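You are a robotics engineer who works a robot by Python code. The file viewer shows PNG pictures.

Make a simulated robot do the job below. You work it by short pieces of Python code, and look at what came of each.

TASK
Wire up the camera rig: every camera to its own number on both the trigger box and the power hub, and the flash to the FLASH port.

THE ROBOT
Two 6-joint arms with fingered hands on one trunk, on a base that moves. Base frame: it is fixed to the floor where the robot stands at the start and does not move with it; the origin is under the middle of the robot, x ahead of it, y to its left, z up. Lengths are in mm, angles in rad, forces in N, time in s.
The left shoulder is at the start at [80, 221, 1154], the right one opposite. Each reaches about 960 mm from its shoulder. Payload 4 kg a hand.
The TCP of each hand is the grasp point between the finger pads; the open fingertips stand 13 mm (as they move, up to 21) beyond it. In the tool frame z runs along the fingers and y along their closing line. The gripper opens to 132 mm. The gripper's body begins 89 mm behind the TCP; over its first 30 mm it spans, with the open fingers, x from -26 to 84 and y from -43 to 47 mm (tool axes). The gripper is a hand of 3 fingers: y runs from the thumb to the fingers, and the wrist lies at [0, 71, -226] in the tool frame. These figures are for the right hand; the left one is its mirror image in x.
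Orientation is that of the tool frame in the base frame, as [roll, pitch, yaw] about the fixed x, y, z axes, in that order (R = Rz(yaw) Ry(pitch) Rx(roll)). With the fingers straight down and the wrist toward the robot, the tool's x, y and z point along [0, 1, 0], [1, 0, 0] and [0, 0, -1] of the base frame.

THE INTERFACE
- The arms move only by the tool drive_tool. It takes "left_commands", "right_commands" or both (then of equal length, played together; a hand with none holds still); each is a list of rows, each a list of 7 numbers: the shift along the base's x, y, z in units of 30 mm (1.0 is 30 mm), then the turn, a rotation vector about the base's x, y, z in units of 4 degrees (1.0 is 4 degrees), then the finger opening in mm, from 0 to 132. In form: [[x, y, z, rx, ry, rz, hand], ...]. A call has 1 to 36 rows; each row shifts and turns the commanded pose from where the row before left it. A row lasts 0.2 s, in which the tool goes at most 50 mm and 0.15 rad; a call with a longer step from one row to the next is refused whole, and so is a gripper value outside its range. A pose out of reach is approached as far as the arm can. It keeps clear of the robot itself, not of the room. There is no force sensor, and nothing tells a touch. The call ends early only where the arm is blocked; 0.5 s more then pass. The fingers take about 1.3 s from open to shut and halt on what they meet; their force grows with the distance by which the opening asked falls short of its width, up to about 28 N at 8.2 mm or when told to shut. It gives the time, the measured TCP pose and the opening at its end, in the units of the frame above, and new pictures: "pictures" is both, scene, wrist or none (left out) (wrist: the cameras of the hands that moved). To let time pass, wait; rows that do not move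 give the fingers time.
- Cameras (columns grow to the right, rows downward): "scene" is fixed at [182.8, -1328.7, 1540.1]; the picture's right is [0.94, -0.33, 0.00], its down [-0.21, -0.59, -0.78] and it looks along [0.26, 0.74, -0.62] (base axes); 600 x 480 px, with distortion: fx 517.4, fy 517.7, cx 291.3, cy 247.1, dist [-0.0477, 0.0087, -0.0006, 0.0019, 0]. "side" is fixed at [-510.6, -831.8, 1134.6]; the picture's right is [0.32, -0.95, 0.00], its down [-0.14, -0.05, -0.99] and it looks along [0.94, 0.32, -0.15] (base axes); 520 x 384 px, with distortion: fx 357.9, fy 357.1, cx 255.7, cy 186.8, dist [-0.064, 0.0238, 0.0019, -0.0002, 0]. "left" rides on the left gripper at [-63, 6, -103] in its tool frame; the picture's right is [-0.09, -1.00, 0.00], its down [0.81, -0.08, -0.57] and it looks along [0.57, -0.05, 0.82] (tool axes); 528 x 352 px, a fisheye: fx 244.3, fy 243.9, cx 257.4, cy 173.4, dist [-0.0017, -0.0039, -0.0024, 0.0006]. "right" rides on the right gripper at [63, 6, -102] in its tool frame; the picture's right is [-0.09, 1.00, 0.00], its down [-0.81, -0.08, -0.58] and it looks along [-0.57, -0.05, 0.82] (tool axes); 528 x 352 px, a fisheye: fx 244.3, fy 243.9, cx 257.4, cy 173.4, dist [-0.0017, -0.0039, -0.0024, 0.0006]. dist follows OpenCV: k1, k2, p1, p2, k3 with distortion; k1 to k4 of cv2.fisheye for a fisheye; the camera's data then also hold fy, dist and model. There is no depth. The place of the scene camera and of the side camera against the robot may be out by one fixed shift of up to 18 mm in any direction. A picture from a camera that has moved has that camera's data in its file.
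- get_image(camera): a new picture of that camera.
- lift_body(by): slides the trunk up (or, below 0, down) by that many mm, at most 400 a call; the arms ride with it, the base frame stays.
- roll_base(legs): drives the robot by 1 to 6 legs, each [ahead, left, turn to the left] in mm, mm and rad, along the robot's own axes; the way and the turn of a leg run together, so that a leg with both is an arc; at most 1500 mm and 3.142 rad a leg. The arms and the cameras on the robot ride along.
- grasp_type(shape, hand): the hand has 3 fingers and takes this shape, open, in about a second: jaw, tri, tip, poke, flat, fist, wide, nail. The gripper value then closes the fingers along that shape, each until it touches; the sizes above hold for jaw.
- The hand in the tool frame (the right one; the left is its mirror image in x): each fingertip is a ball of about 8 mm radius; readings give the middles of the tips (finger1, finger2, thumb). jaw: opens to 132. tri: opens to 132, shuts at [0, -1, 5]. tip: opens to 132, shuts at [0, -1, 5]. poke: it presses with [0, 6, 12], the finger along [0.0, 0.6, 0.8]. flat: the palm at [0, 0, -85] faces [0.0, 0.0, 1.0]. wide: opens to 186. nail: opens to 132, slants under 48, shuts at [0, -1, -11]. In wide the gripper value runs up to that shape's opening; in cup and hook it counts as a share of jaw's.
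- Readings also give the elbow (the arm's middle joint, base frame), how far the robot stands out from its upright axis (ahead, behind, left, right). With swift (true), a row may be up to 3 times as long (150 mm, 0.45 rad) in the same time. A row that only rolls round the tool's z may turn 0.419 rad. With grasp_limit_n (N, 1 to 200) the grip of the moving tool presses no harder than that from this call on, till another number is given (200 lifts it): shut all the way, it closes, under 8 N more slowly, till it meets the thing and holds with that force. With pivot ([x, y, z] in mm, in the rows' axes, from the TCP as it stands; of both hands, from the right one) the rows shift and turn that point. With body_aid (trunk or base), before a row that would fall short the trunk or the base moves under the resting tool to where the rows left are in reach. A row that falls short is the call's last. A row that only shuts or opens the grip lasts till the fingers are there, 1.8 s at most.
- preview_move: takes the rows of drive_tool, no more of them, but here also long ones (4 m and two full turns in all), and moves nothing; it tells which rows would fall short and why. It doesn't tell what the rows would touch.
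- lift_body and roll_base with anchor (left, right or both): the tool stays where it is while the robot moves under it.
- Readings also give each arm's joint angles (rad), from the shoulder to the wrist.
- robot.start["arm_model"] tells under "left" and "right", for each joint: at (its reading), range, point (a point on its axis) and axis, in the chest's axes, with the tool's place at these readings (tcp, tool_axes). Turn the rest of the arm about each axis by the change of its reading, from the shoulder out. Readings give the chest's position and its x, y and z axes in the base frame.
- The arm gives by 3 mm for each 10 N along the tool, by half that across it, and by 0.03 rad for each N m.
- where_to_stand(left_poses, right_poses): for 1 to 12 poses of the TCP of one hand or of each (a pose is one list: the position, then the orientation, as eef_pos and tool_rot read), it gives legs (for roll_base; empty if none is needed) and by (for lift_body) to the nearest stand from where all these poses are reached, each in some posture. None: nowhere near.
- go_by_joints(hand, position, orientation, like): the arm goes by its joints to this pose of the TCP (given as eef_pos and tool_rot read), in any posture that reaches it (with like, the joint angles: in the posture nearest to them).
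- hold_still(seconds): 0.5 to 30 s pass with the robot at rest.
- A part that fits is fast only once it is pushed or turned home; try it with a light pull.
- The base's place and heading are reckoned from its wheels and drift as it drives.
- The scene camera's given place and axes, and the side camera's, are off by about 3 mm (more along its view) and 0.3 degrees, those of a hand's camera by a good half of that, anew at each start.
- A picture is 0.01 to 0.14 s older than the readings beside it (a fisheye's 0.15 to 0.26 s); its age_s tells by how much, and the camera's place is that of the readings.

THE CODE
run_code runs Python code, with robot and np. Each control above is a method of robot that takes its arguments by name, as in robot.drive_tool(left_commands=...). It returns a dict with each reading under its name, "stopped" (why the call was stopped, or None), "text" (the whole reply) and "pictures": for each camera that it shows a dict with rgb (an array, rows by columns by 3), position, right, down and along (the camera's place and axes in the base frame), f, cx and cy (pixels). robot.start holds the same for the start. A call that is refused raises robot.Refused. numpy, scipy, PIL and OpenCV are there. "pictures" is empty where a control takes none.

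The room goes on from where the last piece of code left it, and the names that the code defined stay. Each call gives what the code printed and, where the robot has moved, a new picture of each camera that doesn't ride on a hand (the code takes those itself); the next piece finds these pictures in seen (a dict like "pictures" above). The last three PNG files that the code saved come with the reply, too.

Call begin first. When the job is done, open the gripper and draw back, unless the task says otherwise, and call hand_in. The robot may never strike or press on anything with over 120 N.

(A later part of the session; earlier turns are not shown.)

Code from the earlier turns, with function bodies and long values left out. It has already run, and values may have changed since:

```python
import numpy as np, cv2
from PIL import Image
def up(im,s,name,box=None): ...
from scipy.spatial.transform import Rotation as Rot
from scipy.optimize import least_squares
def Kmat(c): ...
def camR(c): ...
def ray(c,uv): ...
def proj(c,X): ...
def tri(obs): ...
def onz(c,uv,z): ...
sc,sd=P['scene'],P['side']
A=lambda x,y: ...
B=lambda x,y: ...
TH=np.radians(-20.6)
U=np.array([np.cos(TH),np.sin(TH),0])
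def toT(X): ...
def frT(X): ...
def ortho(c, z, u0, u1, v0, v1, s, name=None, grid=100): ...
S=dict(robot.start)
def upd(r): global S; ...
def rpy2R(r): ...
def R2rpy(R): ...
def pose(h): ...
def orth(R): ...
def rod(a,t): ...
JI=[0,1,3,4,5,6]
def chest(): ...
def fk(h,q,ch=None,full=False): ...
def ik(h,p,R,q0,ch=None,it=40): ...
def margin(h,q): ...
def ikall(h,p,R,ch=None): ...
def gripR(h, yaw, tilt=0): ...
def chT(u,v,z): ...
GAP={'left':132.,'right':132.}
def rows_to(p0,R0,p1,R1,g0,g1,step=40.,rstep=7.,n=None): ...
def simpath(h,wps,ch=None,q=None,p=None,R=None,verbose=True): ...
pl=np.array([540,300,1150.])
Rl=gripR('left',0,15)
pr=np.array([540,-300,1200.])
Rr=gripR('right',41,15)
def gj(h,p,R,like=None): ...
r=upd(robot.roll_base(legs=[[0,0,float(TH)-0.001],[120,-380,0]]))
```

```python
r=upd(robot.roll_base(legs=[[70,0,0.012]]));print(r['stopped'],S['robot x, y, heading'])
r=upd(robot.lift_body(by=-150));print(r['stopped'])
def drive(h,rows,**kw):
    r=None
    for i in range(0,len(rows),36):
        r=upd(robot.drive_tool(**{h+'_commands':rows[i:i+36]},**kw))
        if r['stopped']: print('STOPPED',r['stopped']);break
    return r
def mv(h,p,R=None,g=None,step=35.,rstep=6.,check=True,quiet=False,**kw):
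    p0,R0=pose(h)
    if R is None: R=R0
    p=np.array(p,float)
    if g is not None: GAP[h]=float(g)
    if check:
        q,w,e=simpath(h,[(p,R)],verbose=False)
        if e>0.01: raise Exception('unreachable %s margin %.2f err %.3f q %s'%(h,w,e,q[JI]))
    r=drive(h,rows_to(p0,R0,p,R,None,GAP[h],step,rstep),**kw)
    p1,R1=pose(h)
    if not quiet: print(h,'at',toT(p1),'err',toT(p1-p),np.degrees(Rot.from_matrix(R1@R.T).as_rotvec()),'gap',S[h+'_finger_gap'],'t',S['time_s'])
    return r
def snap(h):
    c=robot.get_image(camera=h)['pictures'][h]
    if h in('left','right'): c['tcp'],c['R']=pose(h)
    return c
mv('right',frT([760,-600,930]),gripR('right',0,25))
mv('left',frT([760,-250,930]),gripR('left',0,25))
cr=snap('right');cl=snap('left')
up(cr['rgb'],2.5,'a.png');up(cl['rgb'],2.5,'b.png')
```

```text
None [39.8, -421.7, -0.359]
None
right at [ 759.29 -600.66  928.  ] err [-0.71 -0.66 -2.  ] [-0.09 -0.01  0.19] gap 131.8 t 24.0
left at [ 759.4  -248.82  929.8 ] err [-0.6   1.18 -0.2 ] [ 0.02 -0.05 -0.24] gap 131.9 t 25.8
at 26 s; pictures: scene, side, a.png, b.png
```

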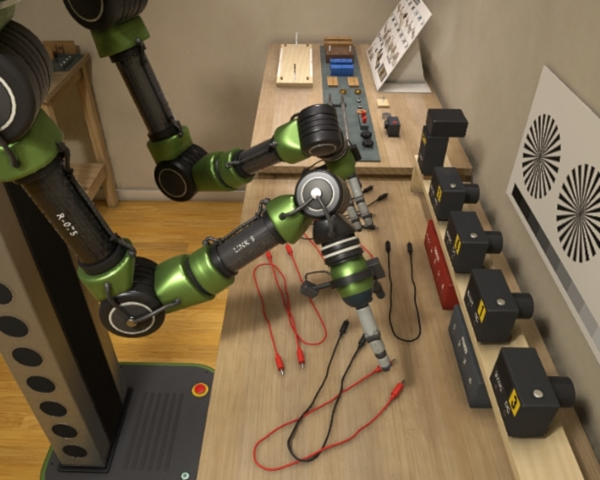

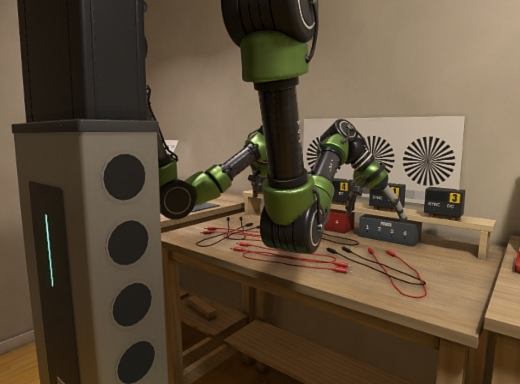

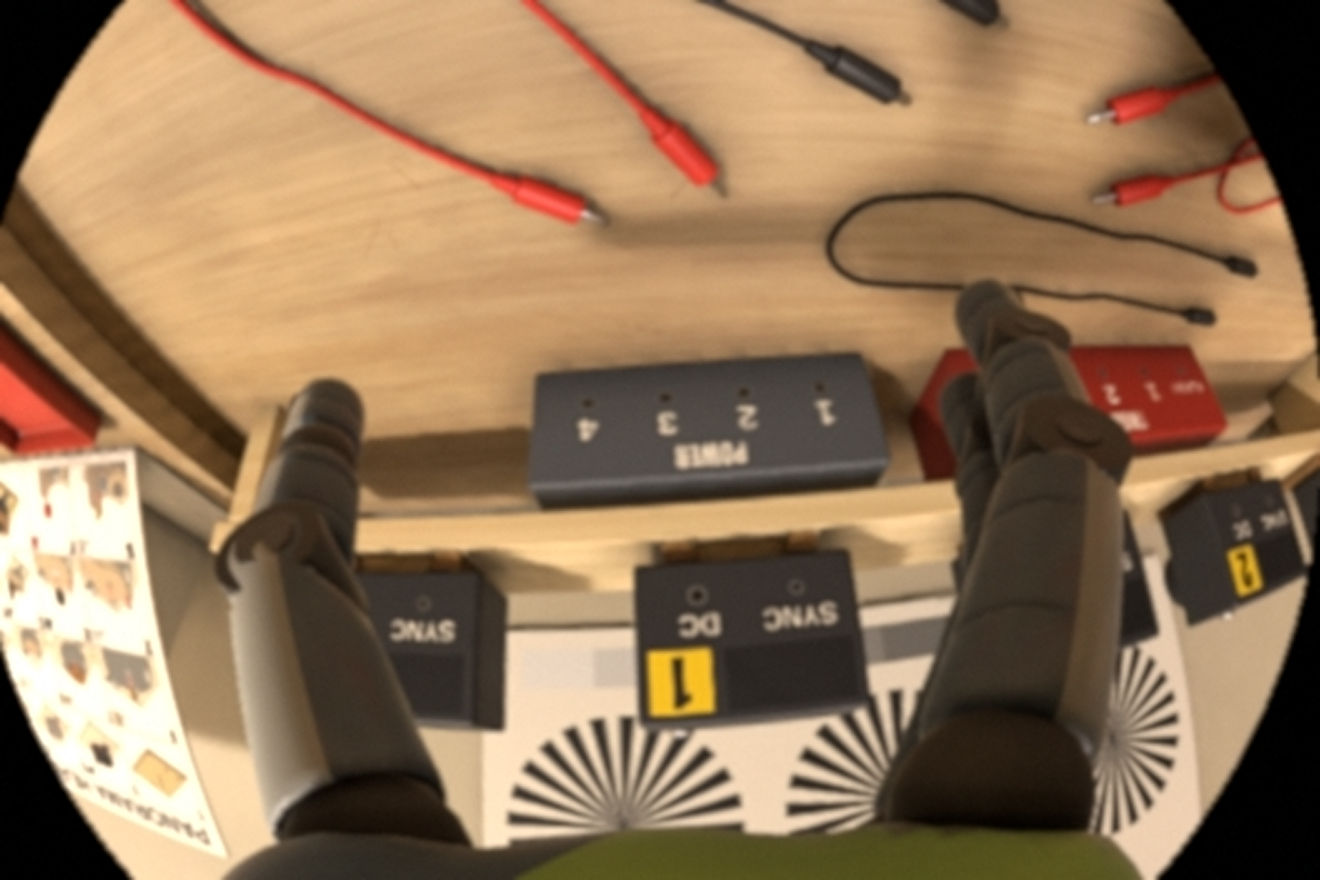

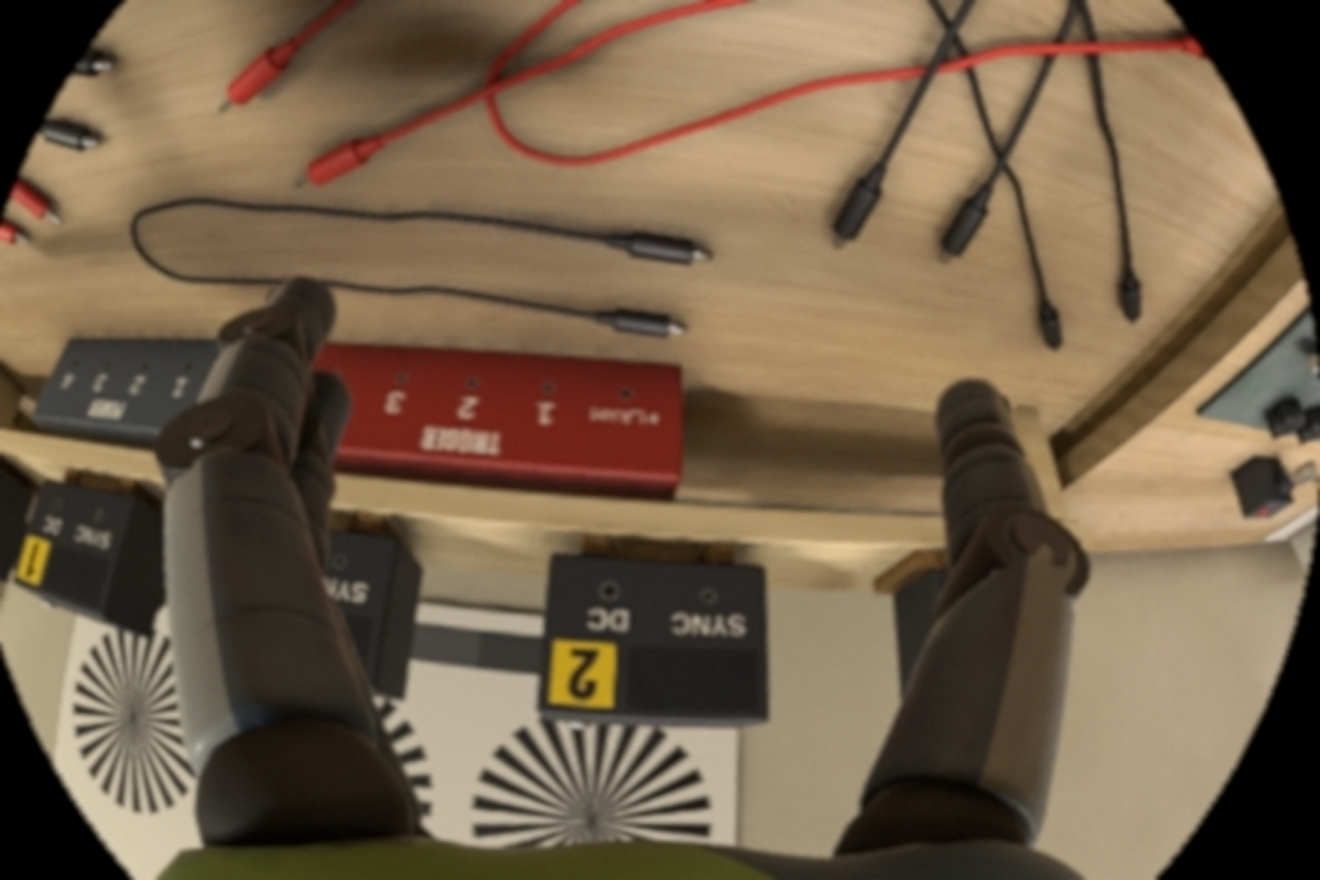

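```python
def front(c,u,v0,v1,z0,z1,s,name=None,grid=20):
    zs=z1-np.arange(int((z1-z0)*s))/s; vs=v1-np.arange(int((v1-v0)*s))/s
    zz,vv=np.meshgrid(zs,vs,indexing='ij')
    X=frT(np.stack([np.full(zz.size,u),vv.ravel(),zz.ravel()],1))
    uv=proj(c,X).reshape(zz.shape+(2,)).astype(np.float32)
    im=cv2.remap(c['rgb'],uv[...,0],uv[...,1],cv2.INTER_CUBIC)
    if grid:
        for z in np.arange(np.ceil(z0/grid)*grid,z1,grid):
            y=int((z1-z)*s); cv2.line(im,(0,y),(10,y),(0,255,255),1); cv2.putText(im,str(int(z)),(12,y+4),0,.4,(0,255,255),1)
        for v in np.arange(np.ceil(v0/grid)*grid,v1,grid):
            x=int((v1-v)*s); cv2.line(im,(x,0),(x,8),(0,255,255),1); cv2.putText(im,str(int(v)),(x-15,20),0,.35,(0,255,255),1)
    if name: Image.fromarray(im).save(name)
    return im
a=front(cl,923,-520,-60,780,1000,3);b=front(cr,923,-840,-380,780,1000,3)
Image.fromarray(np.vstack([a,b])).save('a.png')
for h,c in(('left',cl),('right',cr)):
    print(h,(c['position']-c['tcp'])@c['R'],camR(c)@c['R'])
```

```text
left [ -61.42    7.39 -102.53] [[-0.09 -1.    0.  ]
 [ 0.81 -0.08 -0.58]
 [ 0.57 -0.05  0.82]]
right [  63.09    6.99 -101.23] [[-0.09  1.   -0.  ]
 [-0.82 -0.08 -0.57]
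 [-0.57 -0.05  0.82]]
at 26 s; pictures: a.png
```

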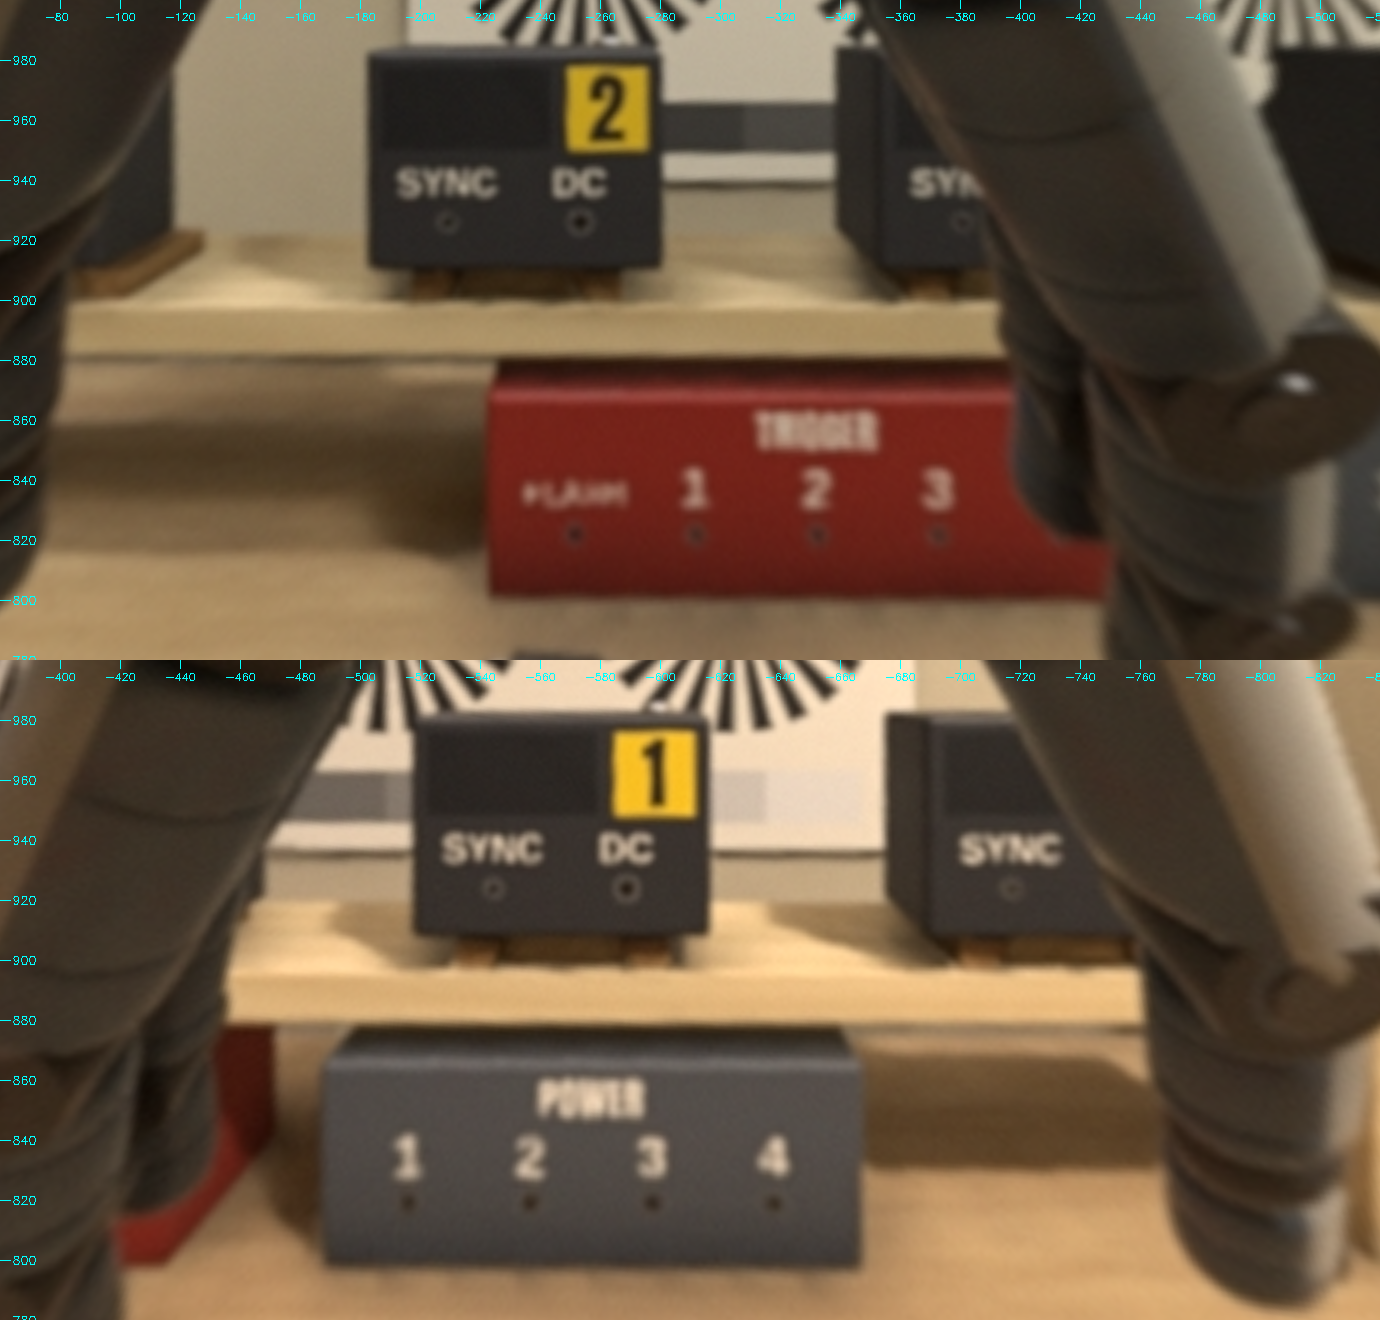

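```python
VIEWS={'left':[cl],'right':[cr]}
def look(h,pt,yaw,tilt,**kw):
    mv(h,frT(pt),gripR(h,yaw,tilt),**kw)
    c=snap(h); c['h']=h
    print('   cam in tool',(c['position']-c['tcp'])@c['R'],c['age_s'])
    return c
mv('left',frT([720,-100,950]),gripR('left',0,20))
for pt,yaw,tilt in [([850,-580,880],0,25),([840,-660,900],25,15),([840,-520,880],-20,35),([840,-730,930],0,35),([850,-440,890],25,30),([850,-590,860],10,5)]:
    try: VIEWS['right'].append(look('right',pt,yaw,tilt))
    except Exception as e: print(e)
mv('right',frT([720,-720,950]),gripR('right',0,20))
for pt,yaw,tilt in [([840,-100,930],0,35),([840,-220,900],-25,15),([850,-300,880],0,25),([840,-330,880],20,35),([850,-400,890],-25,30),([850,-300,860],-10,5)]:
    try: VIEWS['left'].append(look('left',pt,yaw,tilt))
    except Exception as e: print(e)
mv('left',frT([720,-100,950]),gripR('left',0,20))
for h,n in(('left','a.png'),('right','b.png')):
    ims=[c['rgb'][::-1,::-1] for c in VIEWS[h][1:]]
    while len(ims)<6: ims.append(ims[0]*0)
    Image.fromarray(np.vstack([np.hstack(ims[:3]),np.hstack(ims[3:6])])).save(n)
```

```text
left at [ 719.88 -100.76  951.  ] err [-0.12 -0.76  1.  ] [ 0.12 -0.23 -0.01] gap 131.9 t 27.8
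right at [ 849.79 -579.67  879.1 ] err [-0.21  0.33 -0.9 ] [-0.06  0.23 -0.18] gap 131.8 t 29.1
   cam in tool [  62.97    5.76 -103.38] 0.193
right at [ 839.05 -660.52  901.4 ] err [-0.95 -0.52  1.4 ] [ 0.34 -0.33  0.02] gap 131.8 t 30.7
   cam in tool [  62.47    4.27 -102.06] 0.192
right at [ 840.15 -519.63  879.1 ] err [ 0.15  0.37 -0.9 ] [-0.02  0.16 -0.14] gap 131.8 t 33.1
   cam in tool [  63.27    6.41 -102.05] 0.189
right at [ 839.57 -729.55  931.  ] err [-0.43  0.45  1.  ] [ 0.16 -0.07  0.11] gap 131.8 t 35.1
   cam in tool [  61.89    5.95 -101.69] 0.186
right at [ 850.7 -439.7  889.2] err [ 0.7  0.3 -0.8] [-0.09  0.14 -0.06] gap 131.8 t 37.4
   cam in tool [  62.49    5.48 -101.82] 0.2
right at [ 850.71 -589.8   860.1 ] err [0.71 0.2  0.1 ] [-0.09  0.03 -0.04] gap 131.8 t 39.1
   cam in tool [  62.96    5.92 -102.77] 0.182
right at [ 718.97 -720.5   949.1 ] err [-1.03 -0.5  -0.9 ] [ 0.04 -0.13  0.03] gap 131.8 t 40.9
left at [838.83 -98.89 930.2 ] err [-1.17  1.11  0.2 ] [0.09 0.45 0.21] gap 131.9 t 42.4
   cam in tool [ -60.62    8.01 -101.46] 0.188
left at [ 840.82 -221.    901.  ] err [ 0.82 -1.    1.  ] [-0.51 -0.07 -0.26] gap 131.9 t 44.2
   cam in tool [ -61.99    6.63 -101.28] 0.186
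left at [ 851.39 -299.71  878.6 ] err [ 1.39  0.29 -1.4 ] [ 0.07 -0.19  0.32] gap 131.9 t 45.9
   cam in tool [ -62.33    6.5  -104.52] 0.184
left at [ 839.73 -330.37  880.1 ] err [-0.27 -0.37  0.1 ] [ 0.17  0.39 -0.43] gap 131.9 t 47.4
   cam in tool [ -60.99    5.29 -101.64] 0.182
left at [ 850.91 -399.35  889.7 ] err [ 0.91  0.65 -0.3 ] [-0.12 -0.23  0.27] gap 131.9 t 50.2
   cam in tool [ -61.9     6.12 -102.79] 0.195
left at [ 847.62 -299.63  859.8 ] err [-2.38  0.37 -0.2 ] [-0.17  0.12  0.22] gap 131.9 t 51.9
   cam in tool [ -62.08    6.07 -103.46] 0.177
left at [720.94 -98.76 949.9 ] err [ 0.94  1.24 -0.1 ] [-0.3   0.06 -0.25] gap 131.9 t 54.2
at 54 s; pictures: scene, side, a.png, b.png
```

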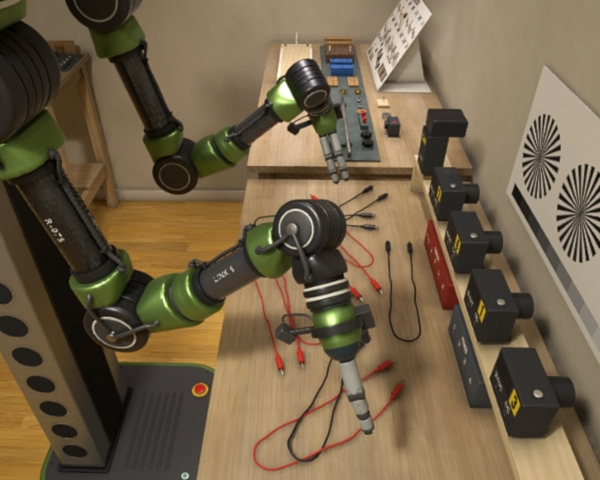

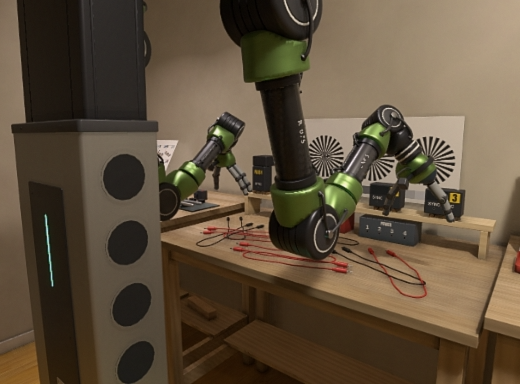

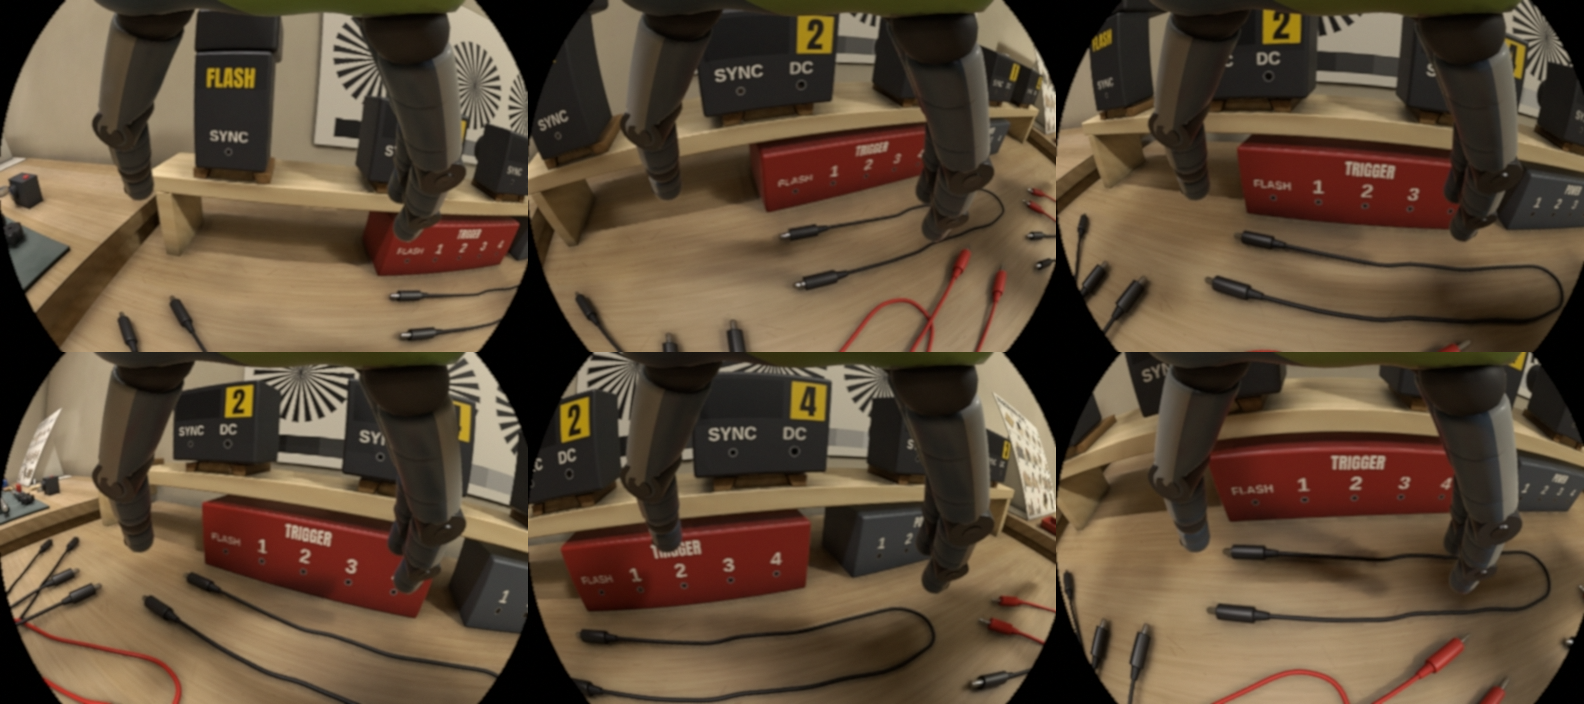

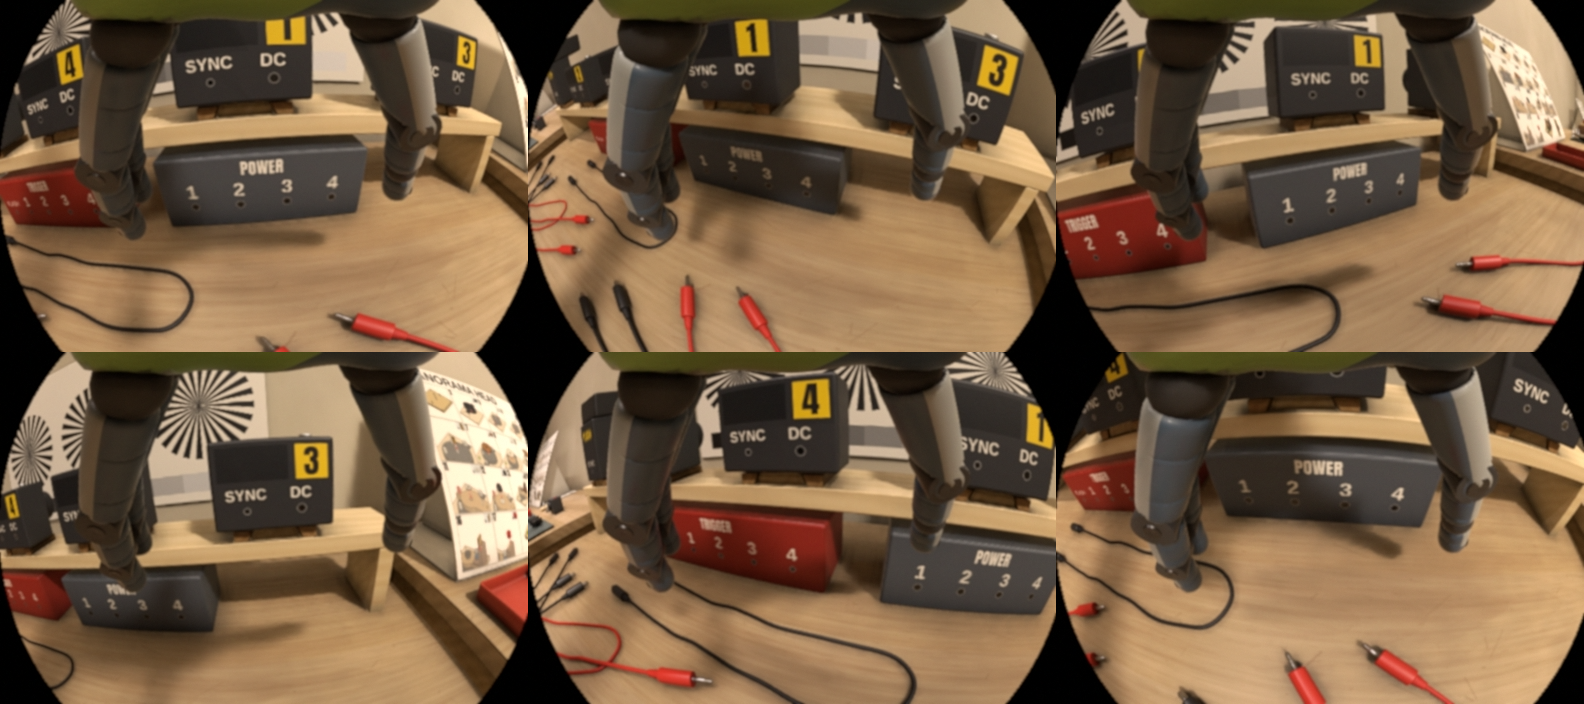

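```python
PORT={'TF':[923,-251,822],'T1':[923,-292,822],'T2':[923,-332,822],'T3':[923,-373,822],'T4':[923,-413,821],
'P1':[923,-516,820],'P2':[923,-556,820],'P3':[923,-597,820],'P4':[923,-638,820],
'FS':[923,-62,926],'S2':[923,-209,926],'D2':[923,-253,926],'S4':[923,-378,925],'D4':[923,-422,925],'S1':[923,-544,924],'D1':[923,-589,924],'S3':[923,-715,924],'D3':[923,-759,924]}
PORT={k:np.array(v,float) for k,v in PORT.items()}
def patch(c,P0,half=12,s=5):
    g=np.arange(-half*s,half*s+1)/s
    zz,vv=np.meshgrid(P0[2]-g,P0[1]-g,indexing='ij')
    X=frT(np.stack([np.full(zz.size,P0[0]),vv.ravel(),zz.ravel()],1))
    uv=proj(c,X).reshape(zz.shape+(2,)).astype(np.float32)
    return cv2.remap(c['rgb'],uv[...,0],uv[...,1],cv2.INTER_CUBIC)
def ringT(k,s=5):
    r0=2.0 if k[0] in'TSF' else 3.0
    g=np.arange(-7*s,7*s+1)/s; rr=np.hypot(*np.meshgrid(g,g))
    bg={'T':.55,'P':.7}.get(k[0],.4)
    t=np.where(rr<r0,0,np.where(rr<r0+1.6,1. if k[0] not in 'T' else .8,bg)).astype(np.float32)
    return cv2.GaussianBlur(t,(0,0),s*.8)
def findport(c,k,P0=None,half=14,s=5):
    P0=PORT[k] if P0 is None else P0
    im=patch(c,P0,half,s); g=im.astype(np.float32).mean(2)
    m=cv2.matchTemplate(g,ringT(k,s),cv2.TM_CCOEFF_NORMED)
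    _,sco,_,(x,y)=cv2.minMaxLoc(m)
    x+=7*s;y+=7*s
    X=np.array([P0[0],P0[1]-(x/s-half),P0[2]-(y/s-half)])
    im=cv2.normalize(im,None,0,255,cv2.NORM_MINMAX); cv2.drawMarker(im,(x,y),(0,255,0),cv2.MARKER_CROSS,7,1)
    return X,sco,im
OBS=[];tiles=[]
for h in VIEWS:
    for i,c in enumerate(VIEWS[h]):
        for k,P0 in PORT.items():
            X=frT(P0);d=X-c['position'];uv=proj(c,X)
            if np.linalg.norm(d)>300 or d@U/np.linalg.norm(d)<.62 or not(60<uv[0]<460 and 15<uv[1]<325): continue
            Xf,sco,im=findport(c,k)
            if sco<.6: continue
            cv2.putText(im,'%d %s%d %s %.2f'%(len(OBS),h[0],i,k,sco),(2,12),0,.4,(255,255,0),1)
            OBS.append((h,i,k,proj(c,frT(Xf)),sco));tiles.append(im)
def mosaic(tiles,n,name):
    tiles=list(tiles)
    while len(tiles)%n: tiles.append(tiles[0]*0)
    Image.fromarray(np.vstack([np.hstack(tiles[i:i+n]) for i in range(0,len(tiles),n)])).save(name)
mosaic(tiles,11,'a.png');print(len(OBS))
```

```text
53
at 54 s; pictures: a.png
```

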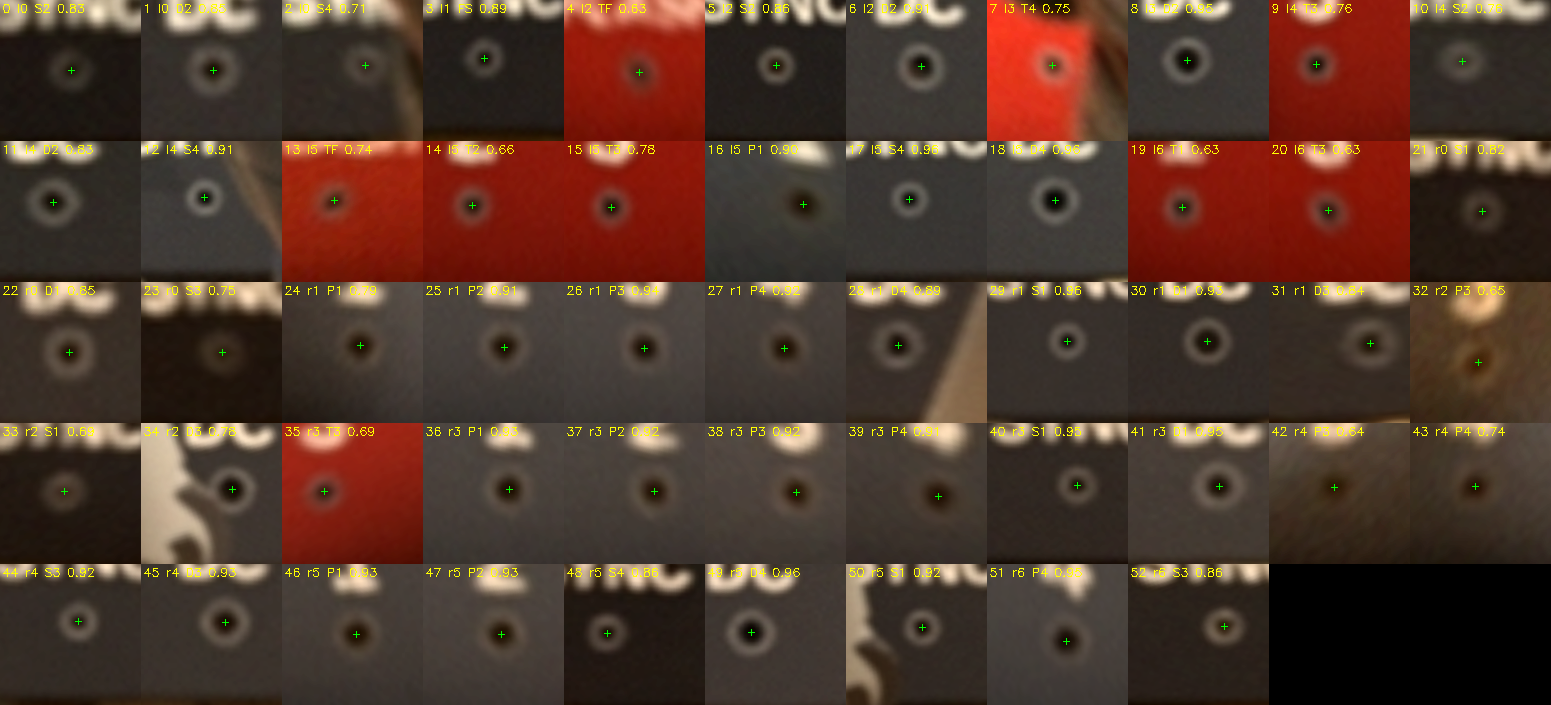

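```python
def findport(c,k,P0=None,half=14,s=5):
    P0=PORT[k] if P0 is None else P0
    im=patch(c,P0,half,s); g=im.astype(np.float32).mean(2); T=ringT(k,s)
    if k[0]=='T':
        g=im[...,0].astype(np.float32)
        gg=np.arange(-7*s,7*s+1)/s; rr=np.hypot(*np.meshgrid(gg,gg))
        T=cv2.GaussianBlur(np.where(rr<2,0,np.where(rr<3.6,.65,1)).astype(np.float32),(0,0),s*.8)
    m=cv2.matchTemplate(g,T,cv2.TM_CCOEFF_NORMED)
    _,sco,_,(x,y)=cv2.minMaxLoc(m)
    x+=7*s;y+=7*s
    X=np.array([P0[0],P0[1]-(x/s-half),P0[2]-(y/s-half)])
    im=cv2.normalize(im,None,0,255,cv2.NORM_MINMAX); cv2.drawMarker(im,(x,y),(0,255,0),cv2.MARKER_CROSS,7,1)
    return X,sco,im
OBS=[];tiles=[]
for h in VIEWS:
    for i,c in enumerate(VIEWS[h]):
        for k,P0 in PORT.items():
            X=frT(P0);d=X-c['position'];uv=proj(c,X)
            if np.linalg.norm(d)>330 or d@U/np.linalg.norm(d)<.6 or not(60<uv[0]<460 and 15<uv[1]<325): continue
            Xf,sco,im=findport(c,k,half=16)
            if sco<.7: continue
            cv2.putText(im,'%d %s%d %s %.2f'%(len(OBS),h[0],i,k,sco),(2,12),0,.4,(255,255,0),1)
            OBS.append((h,i,k,proj(c,frT(Xf)),sco))
            if k[0]=='T': tiles.append(im)
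mosaic(tiles,9,'a.png');print(len(OBS))
# nominal mounts
NOM={}
for h in VIEWS:
    Rs=[camR(c)@c['R'] for c in VIEWS[h]]
    NOM[h]=(np.mean([(c['position']-c['tcp'])@c['R'] for c in VIEWS[h]],0),orth(np.mean(Rs,0)))
    print(h,NOM[h],[np.degrees(Rot.from_matrix(x@NOM[h][1].T).magnitude()).round(2) for x in Rs])
def corr(c,x,src='cam',h=None):
    c=dict(c)
    if src=='tcp':
        c['position']=c['tcp']+c['R']@NOM[h][0]; Rc=NOM[h][1]@c['R'].T
    else: Rc=camR(c)
    c['position']=c['position']+x[:3]@Rc
    Rc=Rot.from_rotvec(np.radians(x[3:6])).as_matrix()@Rc
    c['right'],c['down'],c['along']=Rc
    return c
keys=list(PORT)
def BA(src):
    def res(x):
        out=[]
        cs={(h,i):corr(c,x[:6] if h=='left' else x[6:12],src,h) for h in VIEWS for i,c in enumerate(VIEWS[h])}
        Pp=x[12:].reshape(-1,3)
        for h,i,k,uv,sco in OBS: out+=list((proj(cs[h,i],frT(Pp[keys.index(k)]))-uv)/.5)
        out+=list(x[:12]/np.array([2,2,2,.2,.2,.2]*2))
        out+=list((Pp[:,0]-np.polyval(np.polyfit(Pp[:,1],Pp[:,0],1),Pp[:,1]))/1.5)
        return np.array(out)
    s=least_squares(res,np.r_[np.zeros(12),np.array([PORT[k] for k in keys]).ravel()],loss='soft_l1')
    e=res(s.x)[:2*len(OBS)].reshape(-1,2)*.5
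    print(src,'med err',np.median(np.linalg.norm(e,axis=1)),s.x[:6],s.x[6:12]);return s.x,e
x1,e1=BA('cam');x2,e2=BA('tcp')
for k,a,b in zip(keys,x1[12:].reshape(-1,3),x2[12:].reshape(-1,3)): print(k,a,b)
for h in VIEWS:
    for i in range(len(VIEWS[h])):
        idx=[j for j,o in enumerate(OBS) if o[:2]==(h,i)]
        print(h,i,len(idx),np.median(e1[idx],0),np.abs(e1[idx]).max(),np.median(e2[idx],0))
```

```text
74
left (array([ -61.62,    6.57, -102.53]), array([[-0.09, -1.  ,  0.  ],
       [ 0.81, -0.08, -0.58],
       [ 0.57, -0.05,  0.82]])) [np.float64(0.03), np.float64(0.07), np.float64(0.07), np.float64(0.14), np.float64(0.1), np.float64(0.12), np.float64(0.06)]
right (array([  62.73,    5.83, -102.14]), array([[-0.09,  1.  , -0.  ],
       [-0.81, -0.08, -0.58],
       [-0.57, -0.05,  0.82]])) [np.float64(0.09), np.float64(0.05), np.float64(0.09), np.float64(0.14), np.float64(0.1), np.float64(0.13), np.float64(0.15)]
cam med err 0.5171825554365277 [-0.83 -0.64  0.3   0.38 -0.31  0.08] [ 0.56 -0.58 -3.42  0.78  0.32  0.23]
tcp med err 0.5759188576280948 [ 0.28 -1.24  0.02  0.22 -0.09  0.23] [-1.36 -0.28 -3.38  0.25  0.03 -0.03]
TF [ 919.7  -249.36  826.37] [ 920.54 -249.35  824.12]
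T1 [ 918.97 -289.13  826.62] [ 919.98 -289.35  824.35]
T2 [ 918.46 -328.98  826.65] [ 918.57 -329.09  825.28]
T3 [ 918.79 -368.26  826.12] [ 918.8  -368.66  824.72]
T4 [ 918.74 -407.56  826.42] [ 918.76 -408.09  825.15]
P1 [ 920.4  -518.35  824.41] [ 919.96 -519.13  822.91]
P2 [ 919.53 -558.86  824.91] [ 917.65 -559.27  824.08]
P3 [ 917.81 -599.1   826.37] [ 917.87 -600.04  823.93]
P4 [ 918.48 -639.4   826.4 ] [ 917.12 -639.99  824.59]
FS [919.63 -60.78 929.9 ] [921.04 -58.04 927.95]
S2 [ 918.84 -208.7   928.66] [ 920.3  -207.79  927.57]
D2 [ 918.59 -252.16  928.71] [ 919.76 -251.67  927.17]
S4 [ 917.16 -376.09  928.47] [ 917.75 -376.33  927.52]
D4 [ 918.49 -419.67  928.79] [ 919.26 -420.08  927.57]
S1 [ 918.1  -546.08  929.14] [ 919.1  -547.44  927.53]
D1 [ 916.95 -590.3   929.66] [ 917.18 -591.79  927.63]
S3 [ 917.3  -717.09  930.75] [ 916.09 -718.22  928.76]
D3 [ 916.37 -761.94  930.75] [ 917.58 -763.08  928.09]
left 0 6 [0.58 0.44] 1.056753959127775 [0.15 0.66]
left 1 3 [-2.1  -1.64] 2.56709373325927 [-1.37 -1.1 ]
left 2 5 [0.14 0.22] 0.91653182485976 [ 0.43 -0.37]
left 3 5 [0.17 0.22] 0.6839256473369915 [-0.1   0.28]
left 4 6 [-0.1   0.01] 0.4787422154078058 [0.36 0.21]
left 5 8 [-0.11 -0.11] 0.8073030824066905 [-0.16 -0.36]
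left 6 5 [-0.52 -0.46] 0.7494831739693382 [-0.56  0.27]
right 0 7 [-0.49  0.17] 0.758529414766258 [ 0.11 -0.33]
right 1 8 [ 0.15 -0.61] 0.863314575671609 [-0.04 -0.09]
right 2 2 [0.34 0.29] 0.47282436295952834 [-0.01 -0.16]
right 3 7 [0.63 0.63] 1.2768764801469388 [0.26 0.6 ]
right 4 4 [ 0.03 -0.16] 0.5158838754288126 [-0.24  0.23]
right 5 6 [-0.45  0.07] 0.6333540656293053 [-0.72 -0.24]
right 6 2 [ 0.11 -0.4 ] 0.5644603730388553 [ 0.42 -0.3 ]
at 54 s; pictures: a.png
```

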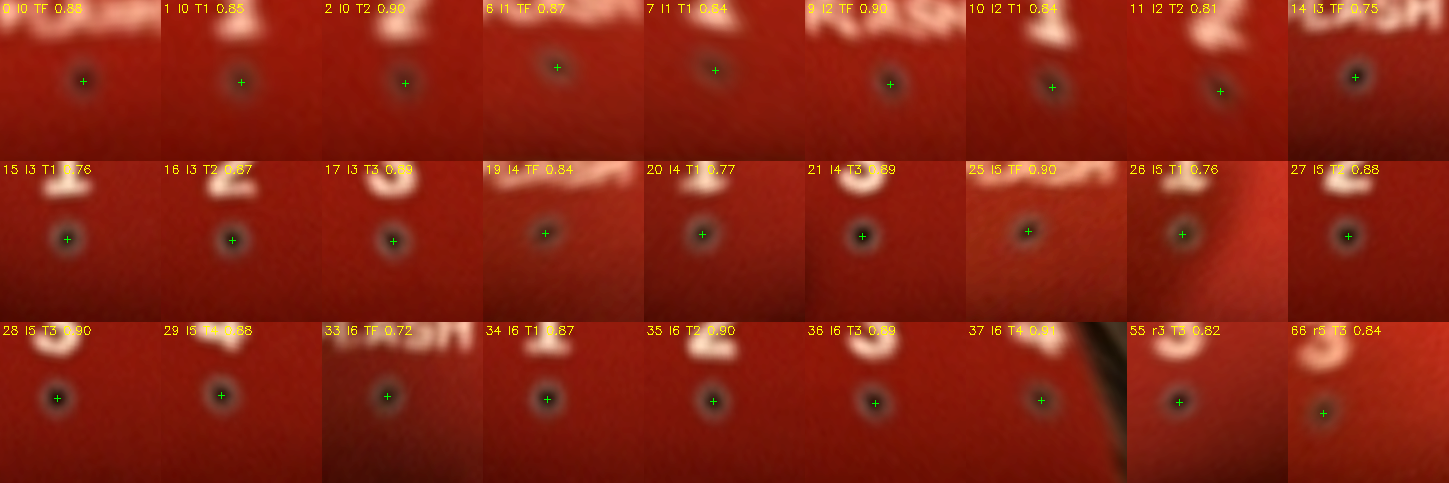

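```python
HE={'left':(x1[:6]+x2[:6])/2,'right':(x1[6:12]+x2[6:12])/2}
for k,a,b in zip(keys,x1[12:].reshape(-1,3),x2[12:].reshape(-1,3)): PORT[k]=(a+b)/2
def grip(h,g,**kw):
    GAP[h]=float(g); r=drive(h,[[0,0,0,0,0,0,float(g)]],**kw); return S[h+'_finger_gap']
mv('right',frT([680,-520,960]),gripR('right',0,0))
mv('left',frT([680,-280,930]),gripR('left',-90,30))
tiles=[];t2=[];t3=[]
for sh in('jaw','tri','tip','nail'):
    r=upd(robot.grasp_type(shape=sh,hand='right'))
    for g in(30,14):
        grip('right',g);print(sh,g,S['right_finger_gap'],S['right_fingertips'],toT(pose('right')[0]))
    tiles.append(snap('right')['rgb'][::-1,::-1][:,100:450])
    t2.append(snap('left')['rgb'][::-1,::-1][:,100:450])
    c=snap('scene');u,v=proj(c,pose('right')[0]).astype(int)
    t3.append(cv2.resize(c['rgb'][v-130:v+46,u-100:u+75],None,fx=2,fy=2,interpolation=cv2.INTER_CUBIC))
mosaic(tiles+t2+t3,4,'a.png')
```

```text
Traceback (most recent call last):
  File "code15", line 6, in <module>
    mv('right',frT([680,-520,960]),gripR('right',0,0))
    ~~^^^^^^^^^^^^^^^^^^^^^^^^^^^^^^^^^^^^^^^^^^^^^^^^
  File "code10", line 17, in mv
    if e>0.01: raise Exception('unreachable %s margin %.2f err %.3f q %s'%(h,w,e,q[JI]))
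               ^^^^^^^^^^^^^^^^^^^^^^^^^^^^^^^^^^^^^^^^^^^^^^^^^^^^^^^^^^^^^^^^^^^^^^^^^
Exception: unreachable right margin 0.00 err 0.389 q [-0.37  0.34  1.95 -0.96 -2.01 -1.87]
at 54 s; pictures: none, as the robot has not moved
```

```python
print(toT(chest()[0]))
mv('right',frT([720,-560,900]),gripR('right',0,15))
mv('left',frT([720,-330,900]),gripR('left',-70,25))
tiles=[];t2=[];t3=[]
for sh in('jaw','tri','tip','nail'):
    r=upd(robot.grasp_type(shape=sh,hand='right'))
    for g in(30,14):
        grip('right',g);print(sh,g,S['right_finger_gap'],S['right_fingertips'],toT(pose('right')[0]))
    tiles.append(snap('right')['rgb'][::-1,::-1][:,100:450])
    t2.append(snap('left')['rgb'][::-1,::-1][:,100:450])
    c=snap('scene');u,v=proj(c,pose('right')[0]).astype(int)
    t3.append(cv2.resize(c['rgb'][v-130:v+46,u-100:u+75],None,fx=2,fy=2,interpolation=cv2.INTER_CUBIC))
mosaic(tiles+t2+t3,4,'a.png')
```

```text
[ 189.18 -383.35 1337.2 ]
right at [ 718.49 -559.48  901.  ] err [-1.51  0.52  1.  ] [-0.28 -0.03  0.04] gap 131.8 t 55.8
left at [ 721.19 -330.49  900.  ] err [ 1.19 -0.49  0.  ] [ 0.19 -0.09 -0.12] gap 131.9 t 58.7
jaw 30 29.8 [[12.5, 22.2, 5.1], [-12.6, 22.4, 4.8], [0.2, -23.1, 3.7]] [ 718.64 -559.32  901.1 ]
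jaw 14 14.5 [[12.5, 13.6, 5.4], [-12.9, 13.7, 5.3], [0.0, -15.4, 4.3]] [ 718.64 -559.32  901.1 ]
tri 30 29.3 [[12.6, 22.1, 5.5], [-12.0, 21.6, 5.1], [-0.1, -22.7, 4.1]] [ 718.64 -559.32  901.1 ]
tri 14 13.6 [[11.2, 14.2, 4.2], [-11.9, 14.7, 4.6], [-0.4, -14.6, 4.3]] [ 718.64 -559.32  901.1 ]
tip 30 28.1 [[11.2, 21.9, 5.4], [-12.5, 21.6, 5.2], [0.3, -22.8, 3.9]] [ 718.64 -559.32  901.1 ]
tip 14 13.0 [[12.0, 15.2, 4.6], [-11.7, 14.9, 5.4], [1.0, -14.9, 3.8]] [ 718.64 -559.32  901.1 ]
nail 30 27.4 [[11.8, 20.0, -12.2], [-12.3, 20.4, -11.5], [-0.3, -18.5, -14.3]] [ 718.64 -559.32  901.1 ]
nail 14 13.5 [[12.1, 14.1, -10.6], [-11.7, 14.7, -11.0], [0.0, -15.4, -12.9]] [ 718.64 -559.32  901.1 ]
at 77 s; pictures: scene, side, a.png
```

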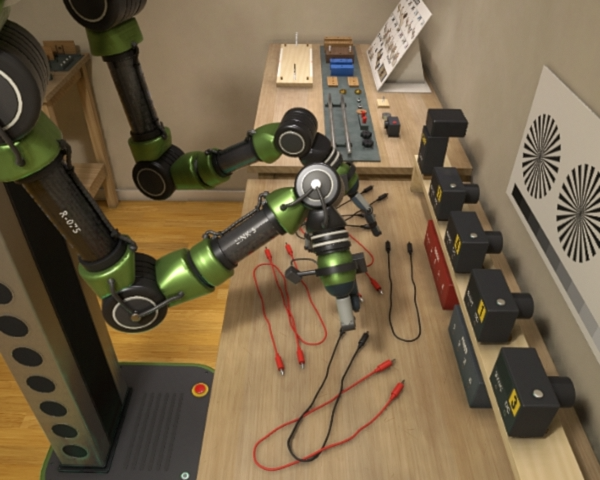

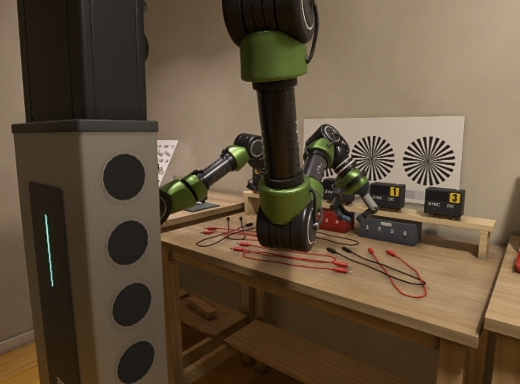

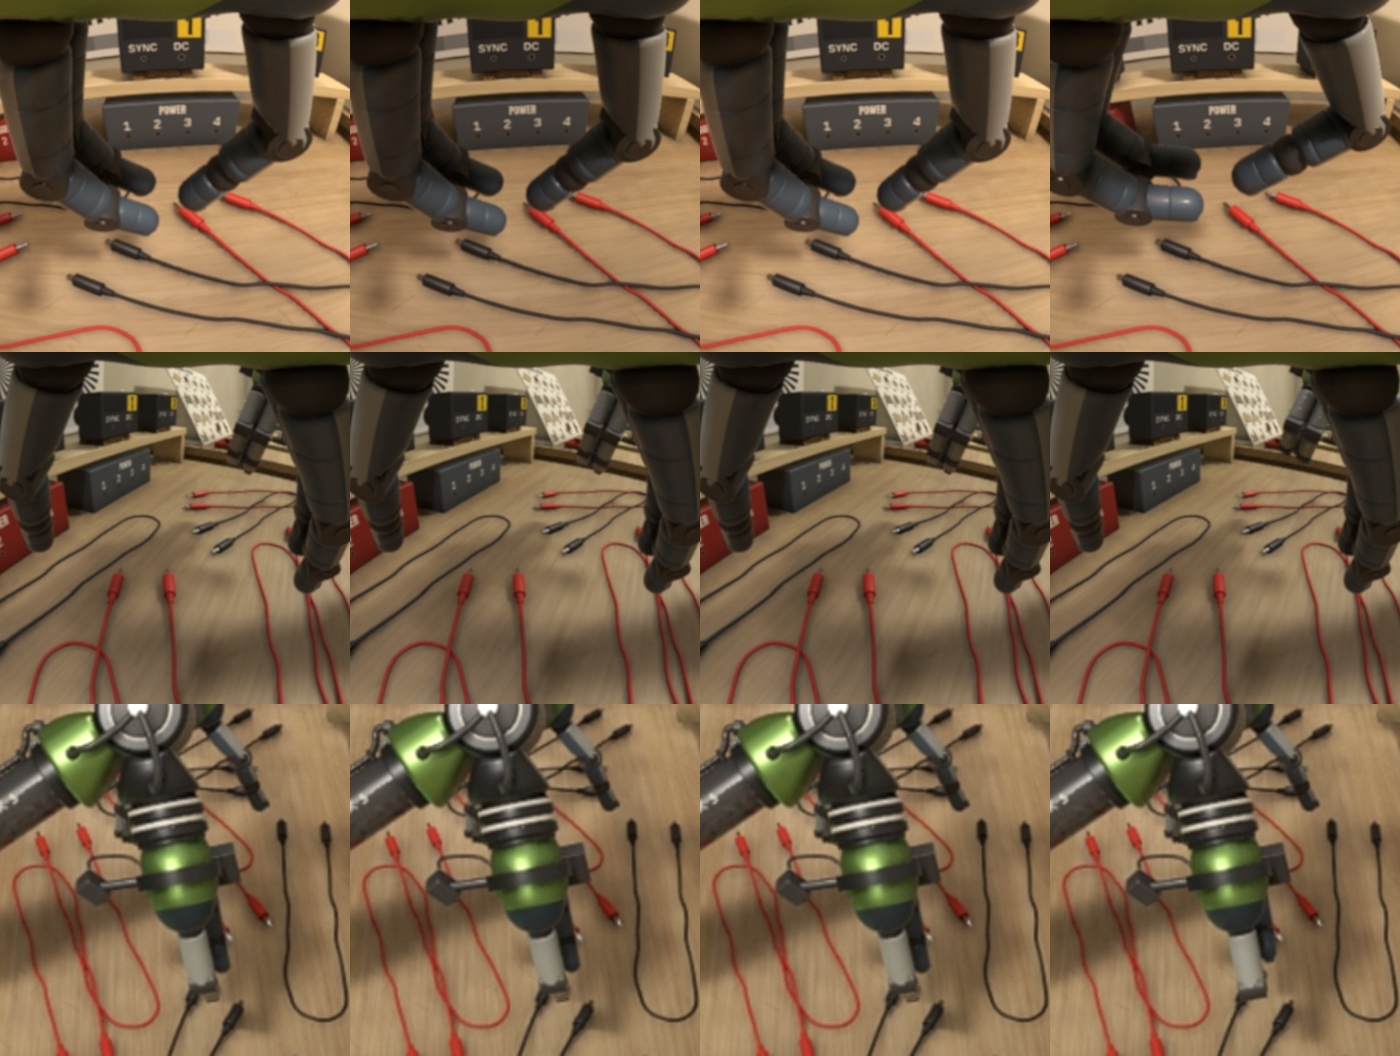

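```python
_snap0=snap
def snap(h,raw=False):
    c=robot.get_image(camera=h)['pictures'][h]
    if h in('left','right'):
        c['tcp'],c['R']=pose(h);c['h']=h
        # blend the two noisy pose sources, then apply the mount correction
        Rc=orth(camR(c)+NOM[h][1]@c['R'].T)
        c['position']=(c['position']+c['tcp']+c['R']@NOM[h][0])/2
        c['right'],c['down'],c['along']=Rc
        c['R']=Rc.T@NOM[h][1]; c['tcp']=c['position']-c['R']@NOM[h][0]
        c=corr(c,HE[h])
    return c
mv('left',frT([700,-200,920]),gripR('left',-45,15))
r=upd(robot.grasp_type(shape='jaw',hand='right'));GAP['right']=132.
def settle(t=.5): upd(robot.hold_still(seconds=t))
vs=[]
for pt,yaw,tilt in [([750,-520,850],70,5),([770,-560,850],20,10),([770,-590,850],100,10)]:
    mv('right',frT(pt),gripR('right',yaw,tilt));settle();vs.append(snap('right'))
ims=[ortho(c,808,690,840,-680,-460,3,grid=20) for c in vs]
mosaic(ims,2,'a.png')
up(vs[0]['rgb'][::-1,::-1],2.5,'b.png')
```

```text
left at [ 699.15 -200.21  921.5 ] err [-0.85 -0.21  1.5 ] [ 0.01 -0.33 -0.03] gap 131.9 t 79.2
right at [ 750.86 -520.82  848.9 ] err [ 0.86 -0.82 -1.1 ] [ 0.31  0.38 -0.16] gap 131.8 t 83.1
right at [ 769.4  -559.36  849.1 ] err [-0.6   0.64 -0.9 ] [-0.37  0.26  0.04] gap 131.8 t 86.0
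Traceback (most recent call last):
  File "code17", line 19, in <module>
    mv('right',frT(pt),gripR('right',yaw,tilt));settle();vs.append(snap('right'))
    ~~^^^^^^^^^^^^^^^^^^^^^^^^^^^^^^^^^^^^^^^^^
  File "code10", line 17, in mv
    if e>0.01: raise Exception('unreachable %s margin %.2f err %.3f q %s'%(h,w,e,q[JI]))
               ^^^^^^^^^^^^^^^^^^^^^^^^^^^^^^^^^^^^^^^^^^^^^^^^^^^^^^^^^^^^^^^^^^^^^^^^^
Exception: unreachable right margin 0.00 err 0.329 q [ 0.09  0.21  1.75  0.31 -1.32 -3.  ]
at 87 s; pictures: scene, side
```

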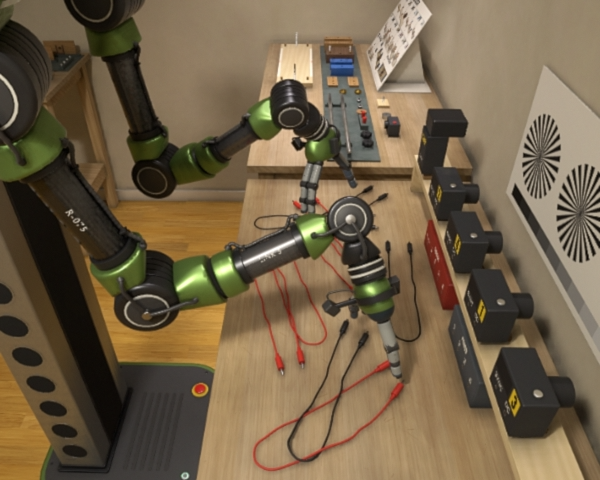

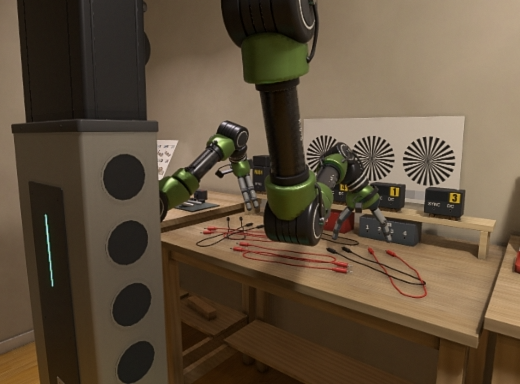

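```python
for pt,yaw,tilt in [([730,-500,850],-10,15)]:
    mv('right',frT(pt),gripR('right',yaw,tilt));settle();vs.append(snap('right'))
ims=[ortho(c,810,690,840,-680,-460,3,grid=20) for c in vs]
mosaic(ims,2,'a.png')
up(vs[0]['rgb'][::-1,::-1],2.5,'b.png')
```

```text
Traceback (most recent call last):
  File "code18", line 3, in <module>
    mv('right',frT(pt),gripR('right',yaw,tilt));settle();vs.append(snap('right'))
    ~~^^^^^^^^^^^^^^^^^^^^^^^^^^^^^^^^^^^^^^^^^
  File "code10", line 17, in mv
    if e>0.01: raise Exception('unreachable %s margin %.2f err %.3f q %s'%(h,w,e,q[JI]))
               ^^^^^^^^^^^^^^^^^^^^^^^^^^^^^^^^^^^^^^^^^^^^^^^^^^^^^^^^^^^^^^^^^^^^^^^^^
Exception: unreachable right margin 0.00 err 0.027 q [-0.41  0.23  1.71 -0.8  -2.01 -1.23]
at 87 s; pictures: none, as the robot has not moved
```

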